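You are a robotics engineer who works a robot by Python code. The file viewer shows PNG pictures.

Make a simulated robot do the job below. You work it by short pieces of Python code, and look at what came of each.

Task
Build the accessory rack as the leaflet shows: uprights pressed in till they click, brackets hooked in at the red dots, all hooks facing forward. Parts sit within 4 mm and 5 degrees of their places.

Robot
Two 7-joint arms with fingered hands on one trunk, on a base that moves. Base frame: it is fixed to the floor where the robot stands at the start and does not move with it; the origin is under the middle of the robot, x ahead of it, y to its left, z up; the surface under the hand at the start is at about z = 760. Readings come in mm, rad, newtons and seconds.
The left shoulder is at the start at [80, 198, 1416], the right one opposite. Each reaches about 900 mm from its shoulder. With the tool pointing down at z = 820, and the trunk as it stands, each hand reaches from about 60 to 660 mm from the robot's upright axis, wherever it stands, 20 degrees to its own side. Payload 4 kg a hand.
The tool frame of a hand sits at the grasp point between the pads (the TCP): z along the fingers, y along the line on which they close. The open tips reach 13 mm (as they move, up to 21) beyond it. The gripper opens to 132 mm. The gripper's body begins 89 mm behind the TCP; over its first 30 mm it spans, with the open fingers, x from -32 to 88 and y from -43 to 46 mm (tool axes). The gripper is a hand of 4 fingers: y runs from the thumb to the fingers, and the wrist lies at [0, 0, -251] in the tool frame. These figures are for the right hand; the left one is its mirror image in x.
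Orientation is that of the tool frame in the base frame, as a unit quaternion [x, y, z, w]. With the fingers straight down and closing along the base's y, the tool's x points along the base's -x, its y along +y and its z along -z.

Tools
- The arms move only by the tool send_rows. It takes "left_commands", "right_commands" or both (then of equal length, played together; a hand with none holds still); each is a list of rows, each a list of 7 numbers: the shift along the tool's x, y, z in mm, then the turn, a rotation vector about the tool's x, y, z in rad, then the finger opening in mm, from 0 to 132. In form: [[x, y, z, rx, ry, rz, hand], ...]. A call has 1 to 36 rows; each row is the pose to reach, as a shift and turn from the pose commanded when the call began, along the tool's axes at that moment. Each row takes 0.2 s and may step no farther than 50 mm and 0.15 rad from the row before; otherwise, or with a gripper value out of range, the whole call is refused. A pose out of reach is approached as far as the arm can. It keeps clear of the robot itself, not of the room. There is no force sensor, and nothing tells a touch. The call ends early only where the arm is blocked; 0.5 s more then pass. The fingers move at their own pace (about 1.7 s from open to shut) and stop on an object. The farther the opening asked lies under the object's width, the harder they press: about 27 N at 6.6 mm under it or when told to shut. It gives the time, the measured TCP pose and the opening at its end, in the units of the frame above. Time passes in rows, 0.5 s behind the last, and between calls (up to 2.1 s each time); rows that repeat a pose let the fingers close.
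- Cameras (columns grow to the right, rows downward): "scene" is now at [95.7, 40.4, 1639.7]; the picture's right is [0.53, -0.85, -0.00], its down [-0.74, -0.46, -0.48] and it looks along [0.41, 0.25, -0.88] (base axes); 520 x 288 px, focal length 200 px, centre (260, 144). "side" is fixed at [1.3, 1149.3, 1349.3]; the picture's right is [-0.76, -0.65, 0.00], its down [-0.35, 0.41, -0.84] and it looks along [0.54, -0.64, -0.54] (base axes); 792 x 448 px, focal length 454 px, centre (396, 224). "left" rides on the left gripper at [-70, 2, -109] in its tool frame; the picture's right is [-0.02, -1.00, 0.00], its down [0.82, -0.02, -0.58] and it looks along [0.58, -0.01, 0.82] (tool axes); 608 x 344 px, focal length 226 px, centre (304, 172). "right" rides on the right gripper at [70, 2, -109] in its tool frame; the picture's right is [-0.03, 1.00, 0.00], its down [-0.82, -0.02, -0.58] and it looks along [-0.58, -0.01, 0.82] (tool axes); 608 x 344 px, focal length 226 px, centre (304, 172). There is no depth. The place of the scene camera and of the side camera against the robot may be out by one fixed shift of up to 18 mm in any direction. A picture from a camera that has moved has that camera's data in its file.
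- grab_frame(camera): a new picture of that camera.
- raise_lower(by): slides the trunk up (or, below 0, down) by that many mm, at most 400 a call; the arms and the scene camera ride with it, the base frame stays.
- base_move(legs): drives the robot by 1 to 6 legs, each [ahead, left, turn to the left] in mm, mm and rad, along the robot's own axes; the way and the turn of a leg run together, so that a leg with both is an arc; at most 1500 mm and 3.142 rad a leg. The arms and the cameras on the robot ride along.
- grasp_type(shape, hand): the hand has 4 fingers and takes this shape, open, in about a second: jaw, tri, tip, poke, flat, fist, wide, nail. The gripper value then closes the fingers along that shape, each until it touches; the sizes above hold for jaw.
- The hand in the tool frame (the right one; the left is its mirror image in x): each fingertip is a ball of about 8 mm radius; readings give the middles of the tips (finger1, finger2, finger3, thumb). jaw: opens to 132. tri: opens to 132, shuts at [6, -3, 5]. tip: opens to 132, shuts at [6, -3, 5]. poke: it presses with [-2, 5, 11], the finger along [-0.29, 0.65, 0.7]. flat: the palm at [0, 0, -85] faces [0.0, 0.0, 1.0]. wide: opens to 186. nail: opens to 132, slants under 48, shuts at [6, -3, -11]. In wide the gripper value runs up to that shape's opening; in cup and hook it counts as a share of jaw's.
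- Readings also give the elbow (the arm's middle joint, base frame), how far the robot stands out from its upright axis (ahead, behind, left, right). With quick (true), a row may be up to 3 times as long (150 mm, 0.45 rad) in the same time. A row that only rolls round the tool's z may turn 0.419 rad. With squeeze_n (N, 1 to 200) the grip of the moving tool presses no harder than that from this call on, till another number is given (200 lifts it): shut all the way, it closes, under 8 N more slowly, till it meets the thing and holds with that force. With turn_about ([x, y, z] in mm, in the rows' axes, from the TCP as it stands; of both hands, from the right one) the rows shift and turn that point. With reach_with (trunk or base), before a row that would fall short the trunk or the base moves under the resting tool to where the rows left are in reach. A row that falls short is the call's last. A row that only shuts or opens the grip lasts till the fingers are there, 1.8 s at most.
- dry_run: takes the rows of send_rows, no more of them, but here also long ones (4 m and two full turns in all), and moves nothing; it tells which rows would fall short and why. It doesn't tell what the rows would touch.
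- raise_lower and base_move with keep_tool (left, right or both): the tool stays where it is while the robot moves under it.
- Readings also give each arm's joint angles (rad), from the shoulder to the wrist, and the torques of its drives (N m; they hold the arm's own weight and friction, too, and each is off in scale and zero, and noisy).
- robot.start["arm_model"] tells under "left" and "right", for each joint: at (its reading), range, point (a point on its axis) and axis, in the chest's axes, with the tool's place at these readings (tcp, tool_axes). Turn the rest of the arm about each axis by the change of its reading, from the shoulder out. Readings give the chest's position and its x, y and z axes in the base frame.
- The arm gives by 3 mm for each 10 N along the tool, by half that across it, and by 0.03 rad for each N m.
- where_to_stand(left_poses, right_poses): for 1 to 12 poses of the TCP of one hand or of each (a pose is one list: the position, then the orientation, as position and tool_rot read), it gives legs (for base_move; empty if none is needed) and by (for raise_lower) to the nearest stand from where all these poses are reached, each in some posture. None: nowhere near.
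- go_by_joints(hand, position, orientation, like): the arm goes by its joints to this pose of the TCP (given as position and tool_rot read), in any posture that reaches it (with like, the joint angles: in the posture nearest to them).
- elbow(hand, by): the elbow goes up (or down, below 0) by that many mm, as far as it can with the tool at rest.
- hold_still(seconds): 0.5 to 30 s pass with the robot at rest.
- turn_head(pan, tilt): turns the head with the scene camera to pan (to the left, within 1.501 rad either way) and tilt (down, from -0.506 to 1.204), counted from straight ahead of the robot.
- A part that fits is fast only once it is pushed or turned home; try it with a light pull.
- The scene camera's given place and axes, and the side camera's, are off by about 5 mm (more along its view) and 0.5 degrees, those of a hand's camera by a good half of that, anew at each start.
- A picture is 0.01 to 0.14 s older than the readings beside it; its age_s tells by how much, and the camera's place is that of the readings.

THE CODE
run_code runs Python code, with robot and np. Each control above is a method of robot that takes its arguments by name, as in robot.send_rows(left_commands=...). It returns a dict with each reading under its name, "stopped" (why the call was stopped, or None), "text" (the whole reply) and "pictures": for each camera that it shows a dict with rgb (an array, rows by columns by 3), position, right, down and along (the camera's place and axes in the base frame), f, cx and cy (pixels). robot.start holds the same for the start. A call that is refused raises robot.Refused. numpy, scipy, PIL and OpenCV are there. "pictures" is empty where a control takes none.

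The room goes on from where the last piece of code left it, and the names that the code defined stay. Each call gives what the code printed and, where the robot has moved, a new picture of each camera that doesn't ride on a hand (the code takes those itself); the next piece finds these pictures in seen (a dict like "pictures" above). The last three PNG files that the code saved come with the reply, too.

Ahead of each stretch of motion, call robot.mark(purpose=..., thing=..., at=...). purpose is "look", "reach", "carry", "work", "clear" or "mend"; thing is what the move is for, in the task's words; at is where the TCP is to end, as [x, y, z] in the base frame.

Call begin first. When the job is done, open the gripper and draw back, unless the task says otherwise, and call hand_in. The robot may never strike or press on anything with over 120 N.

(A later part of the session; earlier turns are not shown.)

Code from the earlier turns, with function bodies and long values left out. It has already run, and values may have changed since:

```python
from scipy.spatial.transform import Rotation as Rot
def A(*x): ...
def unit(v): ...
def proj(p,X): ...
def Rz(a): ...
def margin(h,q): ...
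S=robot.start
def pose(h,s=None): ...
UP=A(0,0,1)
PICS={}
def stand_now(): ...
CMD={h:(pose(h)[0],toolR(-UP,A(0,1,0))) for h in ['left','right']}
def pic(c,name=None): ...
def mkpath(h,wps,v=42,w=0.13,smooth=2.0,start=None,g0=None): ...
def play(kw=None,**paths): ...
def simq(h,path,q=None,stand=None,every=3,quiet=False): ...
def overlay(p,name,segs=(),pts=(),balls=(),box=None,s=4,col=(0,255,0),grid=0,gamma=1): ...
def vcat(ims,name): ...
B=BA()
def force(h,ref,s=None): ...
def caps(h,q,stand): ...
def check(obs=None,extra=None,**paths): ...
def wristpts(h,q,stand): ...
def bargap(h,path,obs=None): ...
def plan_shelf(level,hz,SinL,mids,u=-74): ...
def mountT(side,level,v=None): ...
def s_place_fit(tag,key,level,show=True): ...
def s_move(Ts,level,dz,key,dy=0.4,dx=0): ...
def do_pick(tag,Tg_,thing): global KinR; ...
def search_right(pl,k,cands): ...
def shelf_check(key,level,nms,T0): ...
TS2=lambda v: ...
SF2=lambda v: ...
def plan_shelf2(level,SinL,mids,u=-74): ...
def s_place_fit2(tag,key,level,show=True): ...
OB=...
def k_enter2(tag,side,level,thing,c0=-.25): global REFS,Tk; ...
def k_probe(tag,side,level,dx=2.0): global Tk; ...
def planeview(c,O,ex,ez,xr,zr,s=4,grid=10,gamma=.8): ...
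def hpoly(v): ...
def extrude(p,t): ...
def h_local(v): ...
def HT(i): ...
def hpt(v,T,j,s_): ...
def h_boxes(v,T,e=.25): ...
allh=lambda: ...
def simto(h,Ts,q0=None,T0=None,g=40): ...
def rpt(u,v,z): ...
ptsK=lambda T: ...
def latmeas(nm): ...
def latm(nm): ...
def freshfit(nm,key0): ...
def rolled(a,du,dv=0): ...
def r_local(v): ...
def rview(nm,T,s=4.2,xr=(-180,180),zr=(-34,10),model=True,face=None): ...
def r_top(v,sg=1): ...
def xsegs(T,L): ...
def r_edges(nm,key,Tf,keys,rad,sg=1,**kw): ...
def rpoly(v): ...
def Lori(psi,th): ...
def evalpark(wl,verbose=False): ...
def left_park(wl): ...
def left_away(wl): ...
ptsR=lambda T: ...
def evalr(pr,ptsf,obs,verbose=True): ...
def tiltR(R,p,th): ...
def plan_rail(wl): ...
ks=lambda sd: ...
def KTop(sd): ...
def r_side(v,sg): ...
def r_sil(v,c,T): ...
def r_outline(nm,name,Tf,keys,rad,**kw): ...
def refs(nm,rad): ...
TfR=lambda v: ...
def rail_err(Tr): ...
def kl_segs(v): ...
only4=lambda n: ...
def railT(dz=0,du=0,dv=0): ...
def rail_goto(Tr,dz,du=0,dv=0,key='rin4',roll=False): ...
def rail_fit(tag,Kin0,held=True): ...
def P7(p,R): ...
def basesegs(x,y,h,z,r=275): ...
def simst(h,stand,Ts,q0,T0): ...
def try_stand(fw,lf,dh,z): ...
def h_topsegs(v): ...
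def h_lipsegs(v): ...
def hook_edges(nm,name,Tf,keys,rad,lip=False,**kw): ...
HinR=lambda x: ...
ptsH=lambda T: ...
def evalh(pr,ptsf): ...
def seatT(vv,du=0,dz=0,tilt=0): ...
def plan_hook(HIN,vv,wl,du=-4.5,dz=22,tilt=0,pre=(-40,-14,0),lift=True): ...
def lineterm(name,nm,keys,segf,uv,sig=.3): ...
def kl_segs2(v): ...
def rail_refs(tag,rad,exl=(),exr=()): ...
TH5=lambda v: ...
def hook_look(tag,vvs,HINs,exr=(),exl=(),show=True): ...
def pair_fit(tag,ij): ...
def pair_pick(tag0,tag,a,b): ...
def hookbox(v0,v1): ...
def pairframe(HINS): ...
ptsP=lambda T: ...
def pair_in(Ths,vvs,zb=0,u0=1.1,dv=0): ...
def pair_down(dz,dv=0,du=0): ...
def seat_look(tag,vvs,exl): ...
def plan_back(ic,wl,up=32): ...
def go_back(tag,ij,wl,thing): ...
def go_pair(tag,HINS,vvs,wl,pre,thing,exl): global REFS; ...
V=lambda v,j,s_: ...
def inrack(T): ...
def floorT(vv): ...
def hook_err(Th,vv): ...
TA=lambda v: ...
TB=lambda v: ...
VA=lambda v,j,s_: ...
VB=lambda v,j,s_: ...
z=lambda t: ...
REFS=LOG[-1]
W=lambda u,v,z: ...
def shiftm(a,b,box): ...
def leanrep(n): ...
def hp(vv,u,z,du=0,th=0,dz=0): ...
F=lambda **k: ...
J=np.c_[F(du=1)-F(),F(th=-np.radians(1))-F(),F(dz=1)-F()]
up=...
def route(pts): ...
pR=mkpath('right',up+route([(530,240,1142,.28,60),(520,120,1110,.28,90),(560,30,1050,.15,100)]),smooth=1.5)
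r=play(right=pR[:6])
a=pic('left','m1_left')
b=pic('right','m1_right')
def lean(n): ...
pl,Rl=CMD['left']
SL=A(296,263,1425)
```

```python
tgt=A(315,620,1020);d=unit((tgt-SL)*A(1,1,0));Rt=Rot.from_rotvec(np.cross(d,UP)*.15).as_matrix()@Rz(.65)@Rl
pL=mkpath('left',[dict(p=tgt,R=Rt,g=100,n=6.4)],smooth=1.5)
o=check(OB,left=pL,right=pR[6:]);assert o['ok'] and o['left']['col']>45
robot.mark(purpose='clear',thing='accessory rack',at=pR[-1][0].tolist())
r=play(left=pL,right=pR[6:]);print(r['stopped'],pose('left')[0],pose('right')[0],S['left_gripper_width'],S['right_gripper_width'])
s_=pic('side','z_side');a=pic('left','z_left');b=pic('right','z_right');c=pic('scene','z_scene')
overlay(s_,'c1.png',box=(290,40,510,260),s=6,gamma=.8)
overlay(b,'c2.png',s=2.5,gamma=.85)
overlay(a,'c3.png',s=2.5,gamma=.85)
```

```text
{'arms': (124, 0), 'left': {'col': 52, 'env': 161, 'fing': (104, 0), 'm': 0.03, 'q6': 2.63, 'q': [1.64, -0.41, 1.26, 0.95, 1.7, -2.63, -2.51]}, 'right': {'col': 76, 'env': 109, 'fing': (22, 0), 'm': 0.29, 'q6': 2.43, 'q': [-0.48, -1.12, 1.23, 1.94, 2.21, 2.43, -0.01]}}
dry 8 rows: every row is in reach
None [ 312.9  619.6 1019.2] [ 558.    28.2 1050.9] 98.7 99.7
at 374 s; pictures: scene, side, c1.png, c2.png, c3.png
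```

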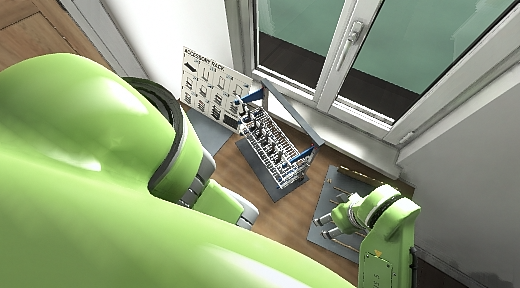

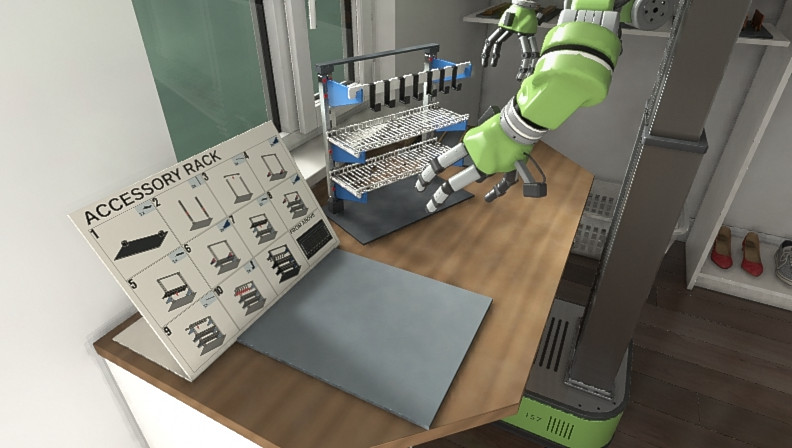

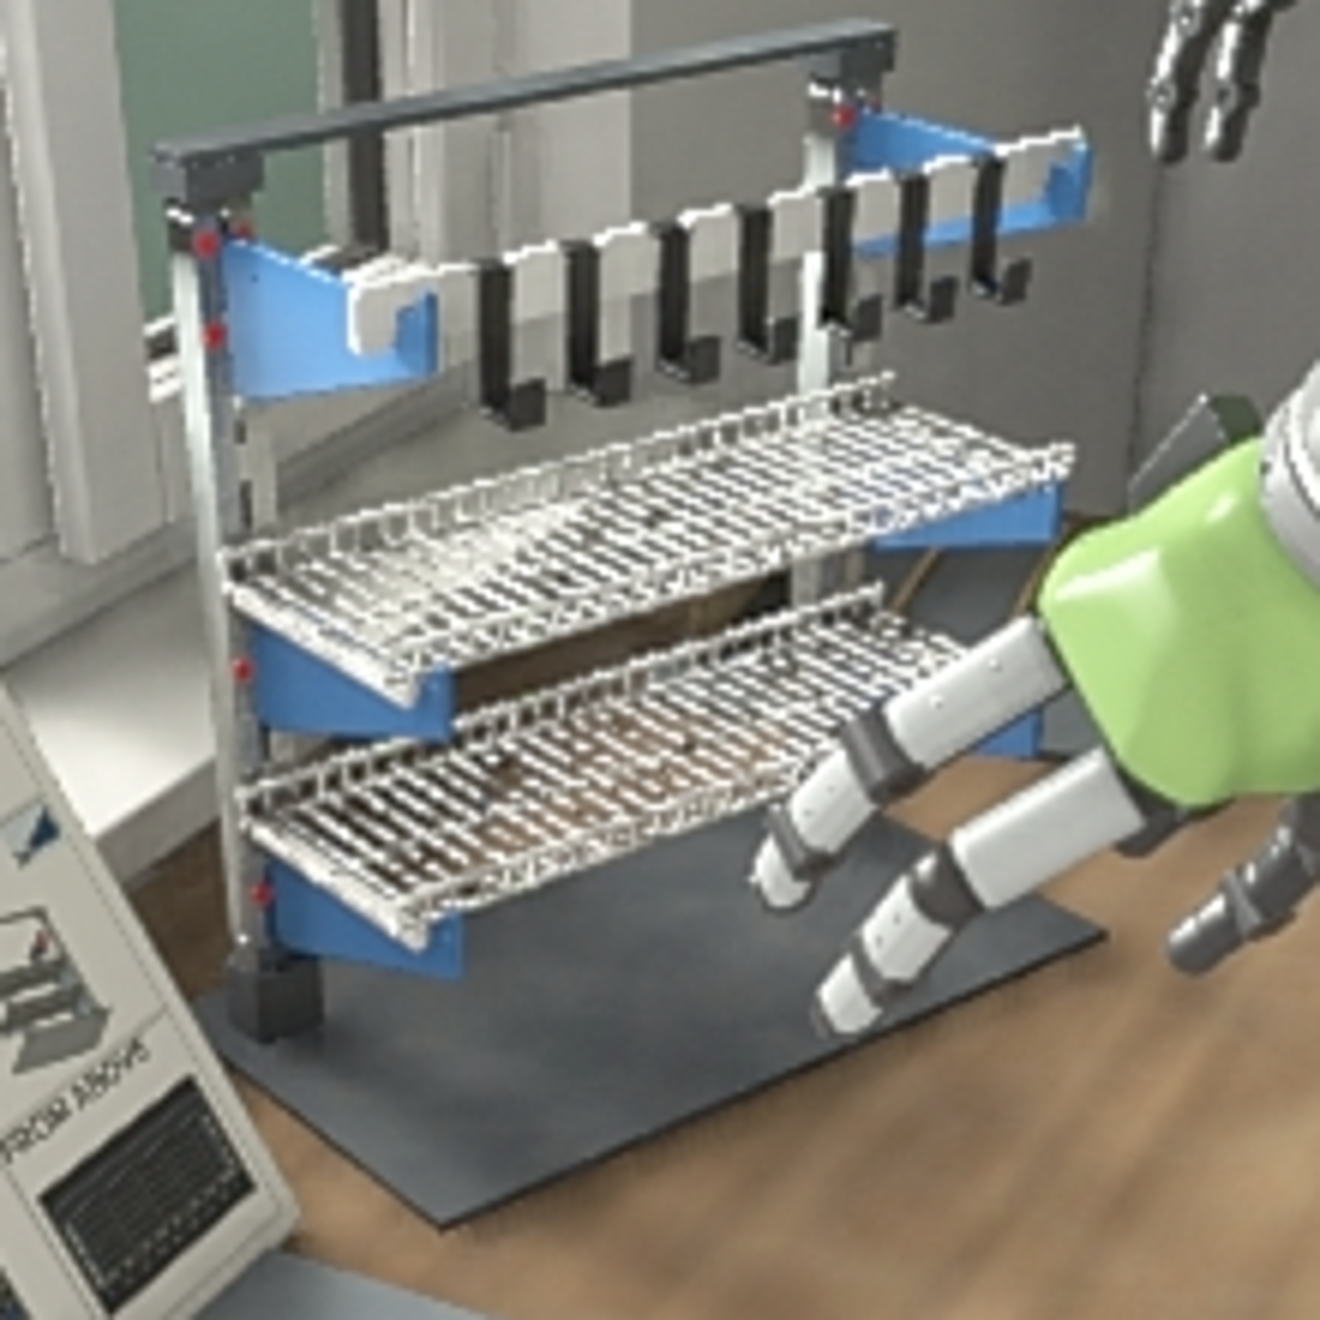

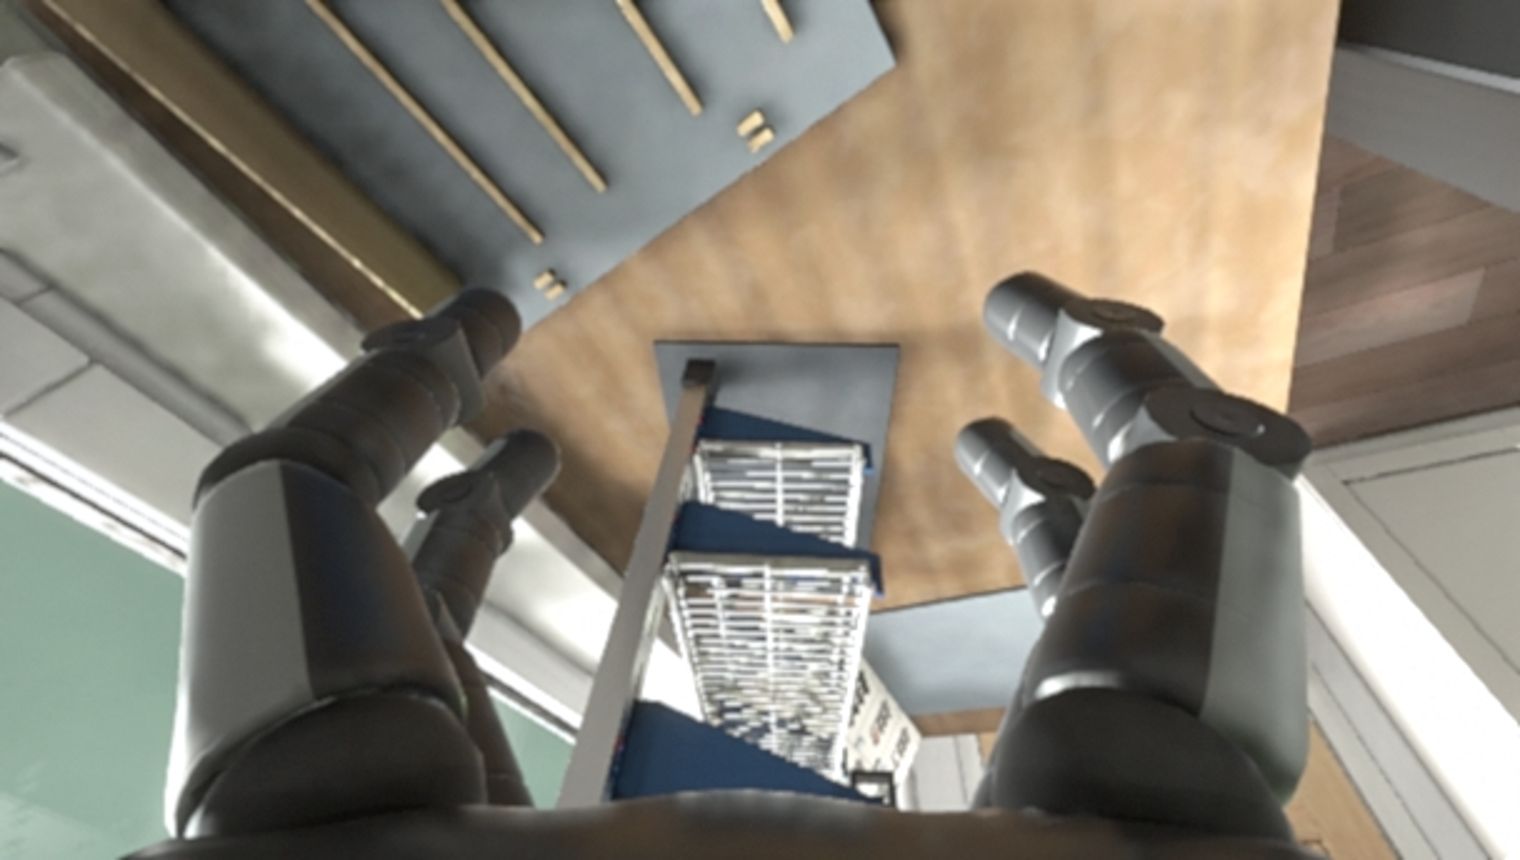

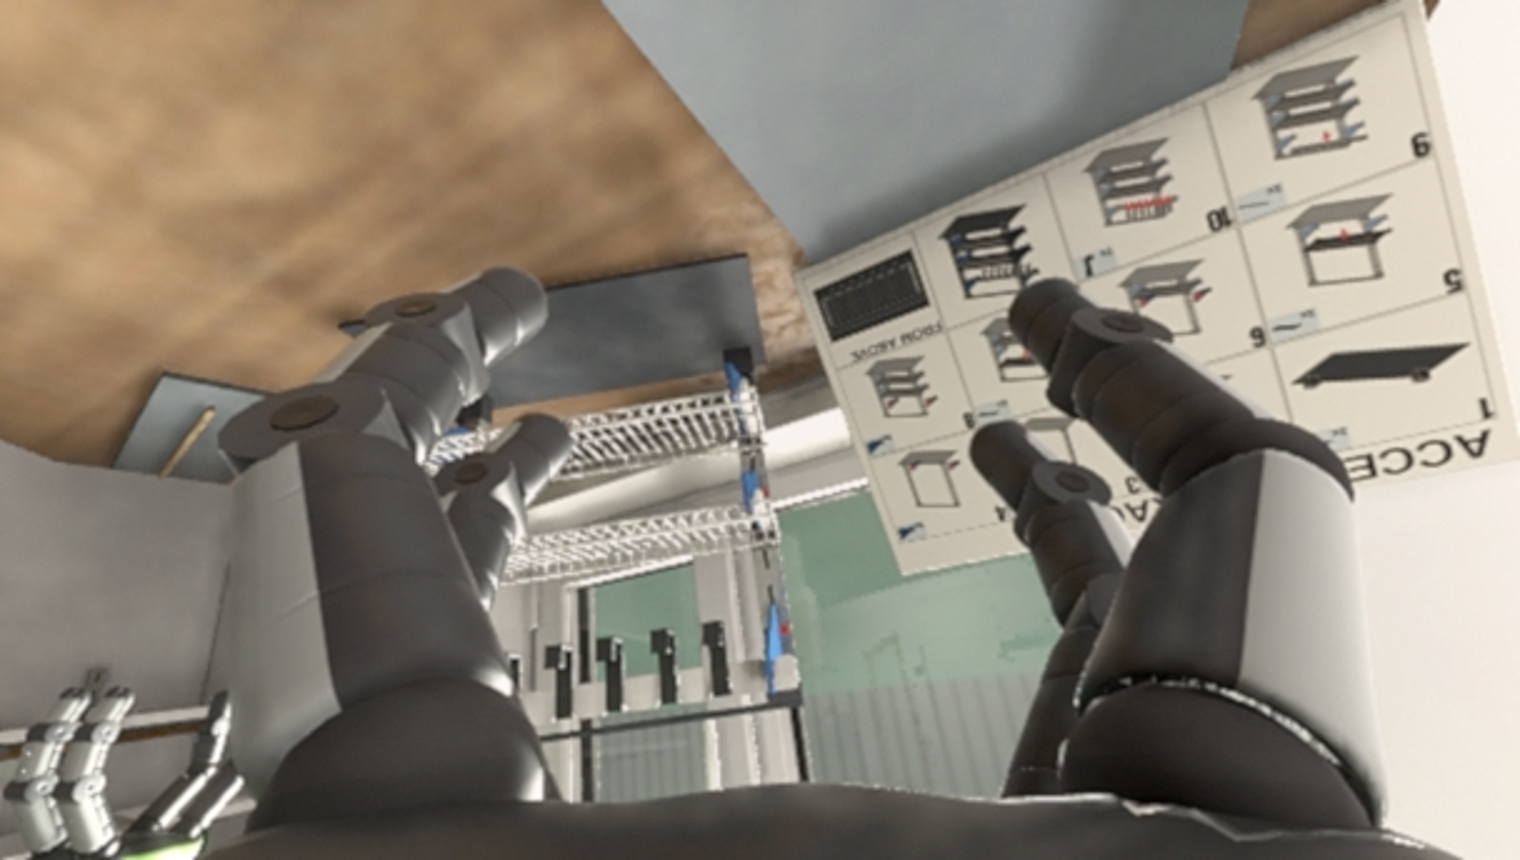

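```python
print([k for k in PICS if k.endswith('side')][-12:])
sd=[k for k in PICS if k.endswith('side') and k!='z_side'][-4:]
for k in sd: print(k,[shiftm(PICS[k],PICS['z_side'],bx).round(2).tolist() for bx in[(350,228,385,248),(322,165,345,215),(316,62,332,100),(436,108,466,135)]])
cam=B.cam([k for k in PICS if k.endswith('side') and 'd_'+k in B.v][-1]) if any('d_'+k in B.v for k in PICS if k.endswith('side')) else None
try:
    B.usepic('z_side');cam=B.cam('z_side')
except Exception as e: print(e)
sg=[tuple(x) for vv in(-114,-76,-38,0,38,76,114) for x in xsegs(floorT(vv),h_local(B.v))]
im1=overlay(cam,None,box=(340,55,480,120),s=12,gamma=.8);im2=overlay(cam,None,box=(340,55,480,120),s=12,gamma=.8,segs=sg)
vcat([im1,im2],'c1.png')
```

```text
['s2c_side', 's2d_side', 's2e_side', 's2f_side', 'k5f_side', 'k5j_side', 'k6b_side', 'r0_side', 'k6f_side', 'k6j_side', 'r3_side', 'r4_side']
k6f_side [[0.0, -0.01], [0.0, 0.03], [0.0, 0.02], [-0.01, 0.05]]
k6j_side [[0.0, -0.01], [0.0, 0.0], [0.0, -0.0], [-0.02, 0.0]]
r3_side [[0.0, -0.01], [0.0, 0.05], [0.0, -0.0], [-0.08, 0.45]]
r4_side [[0.0, -0.04], [0.0, 0.0], [0.0, -0.0], [-0.04, 0.06]]
at 374 s; pictures: c1.png
```

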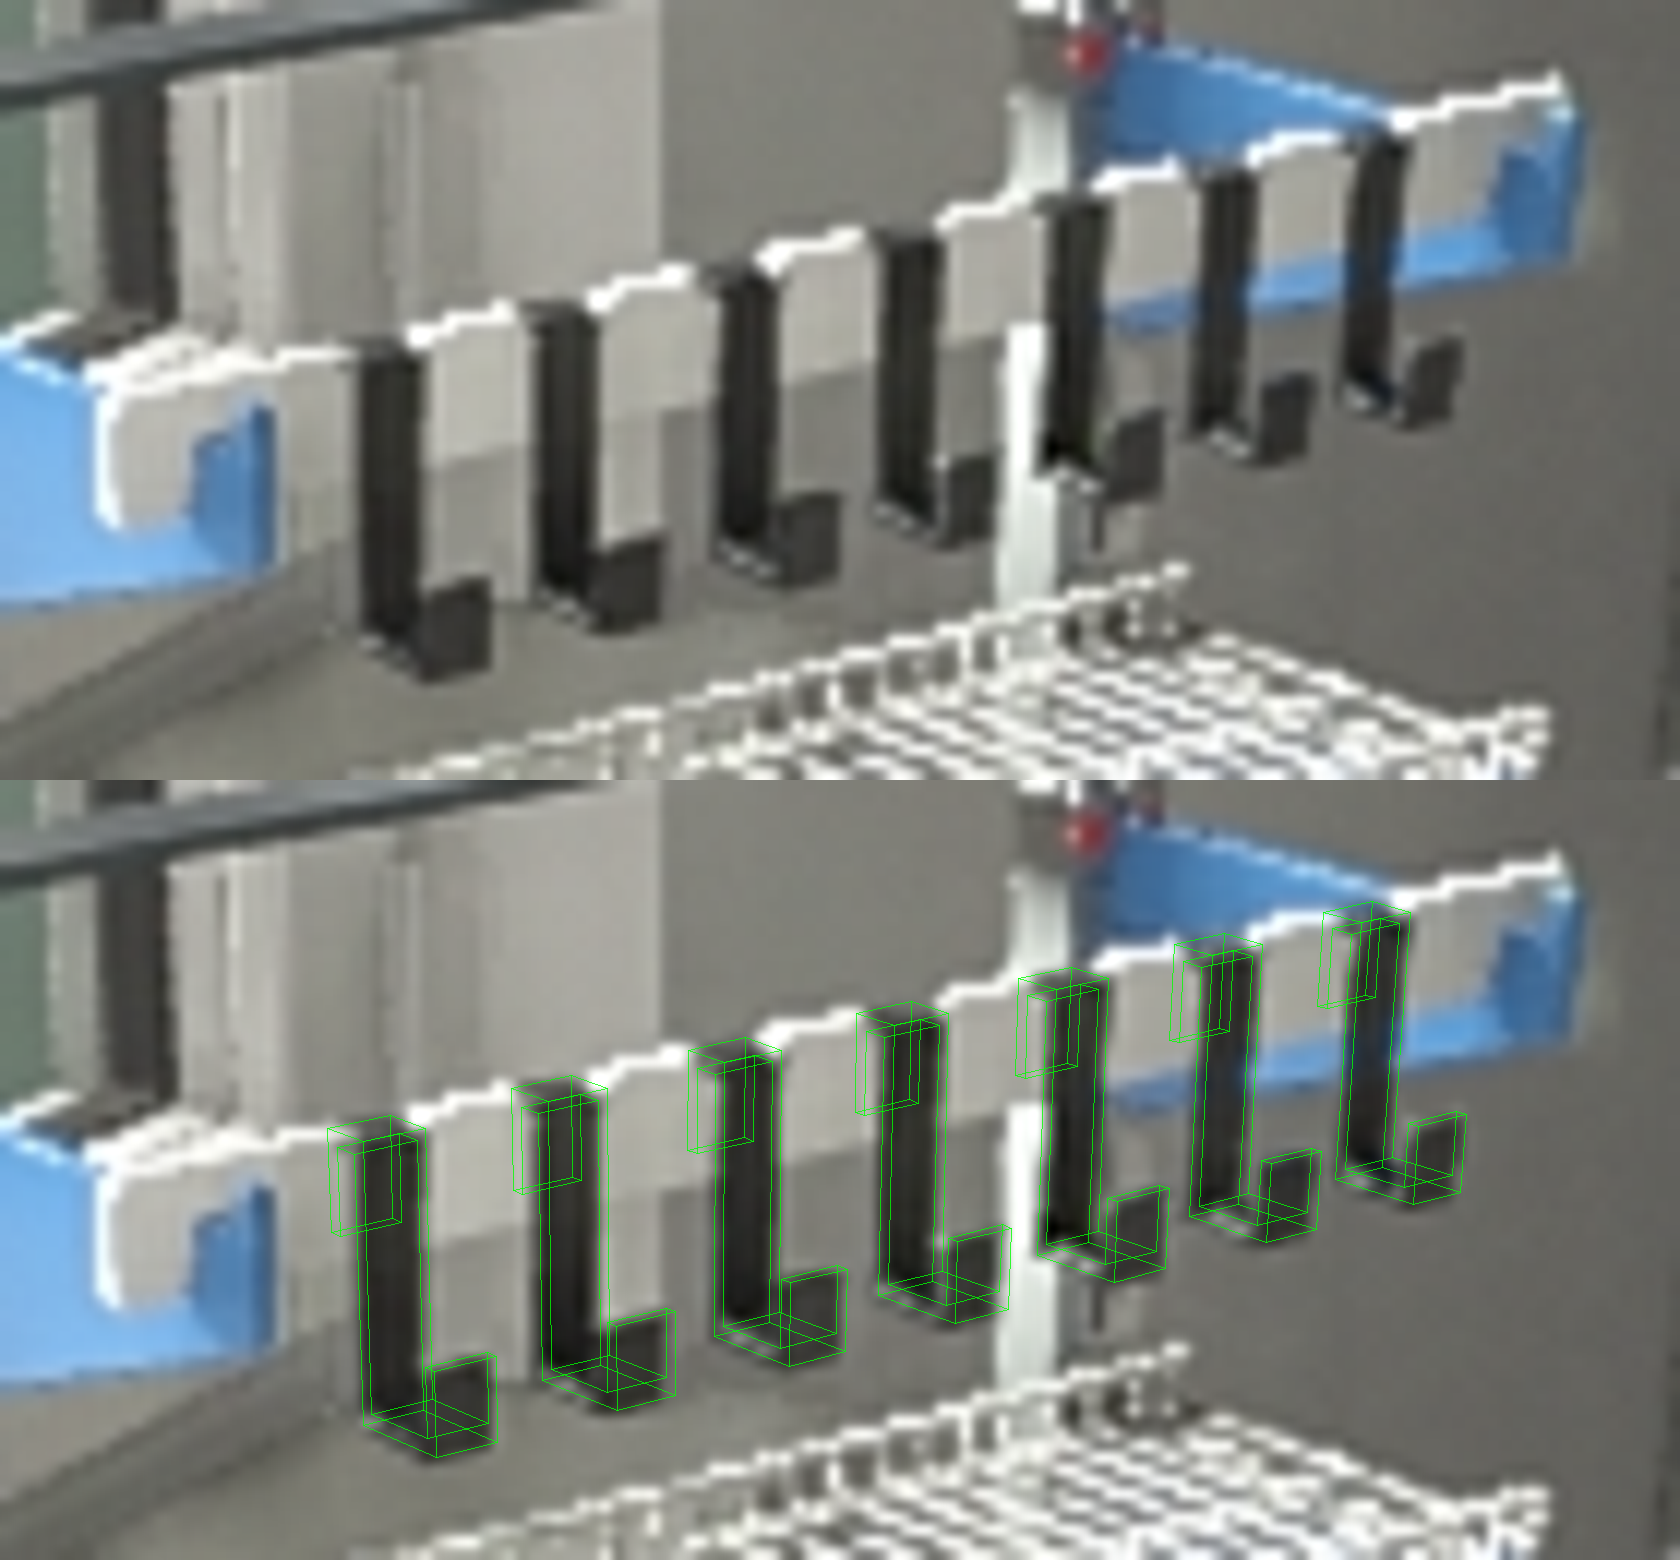

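Request:
hand_in()

```text
Handed in.
```

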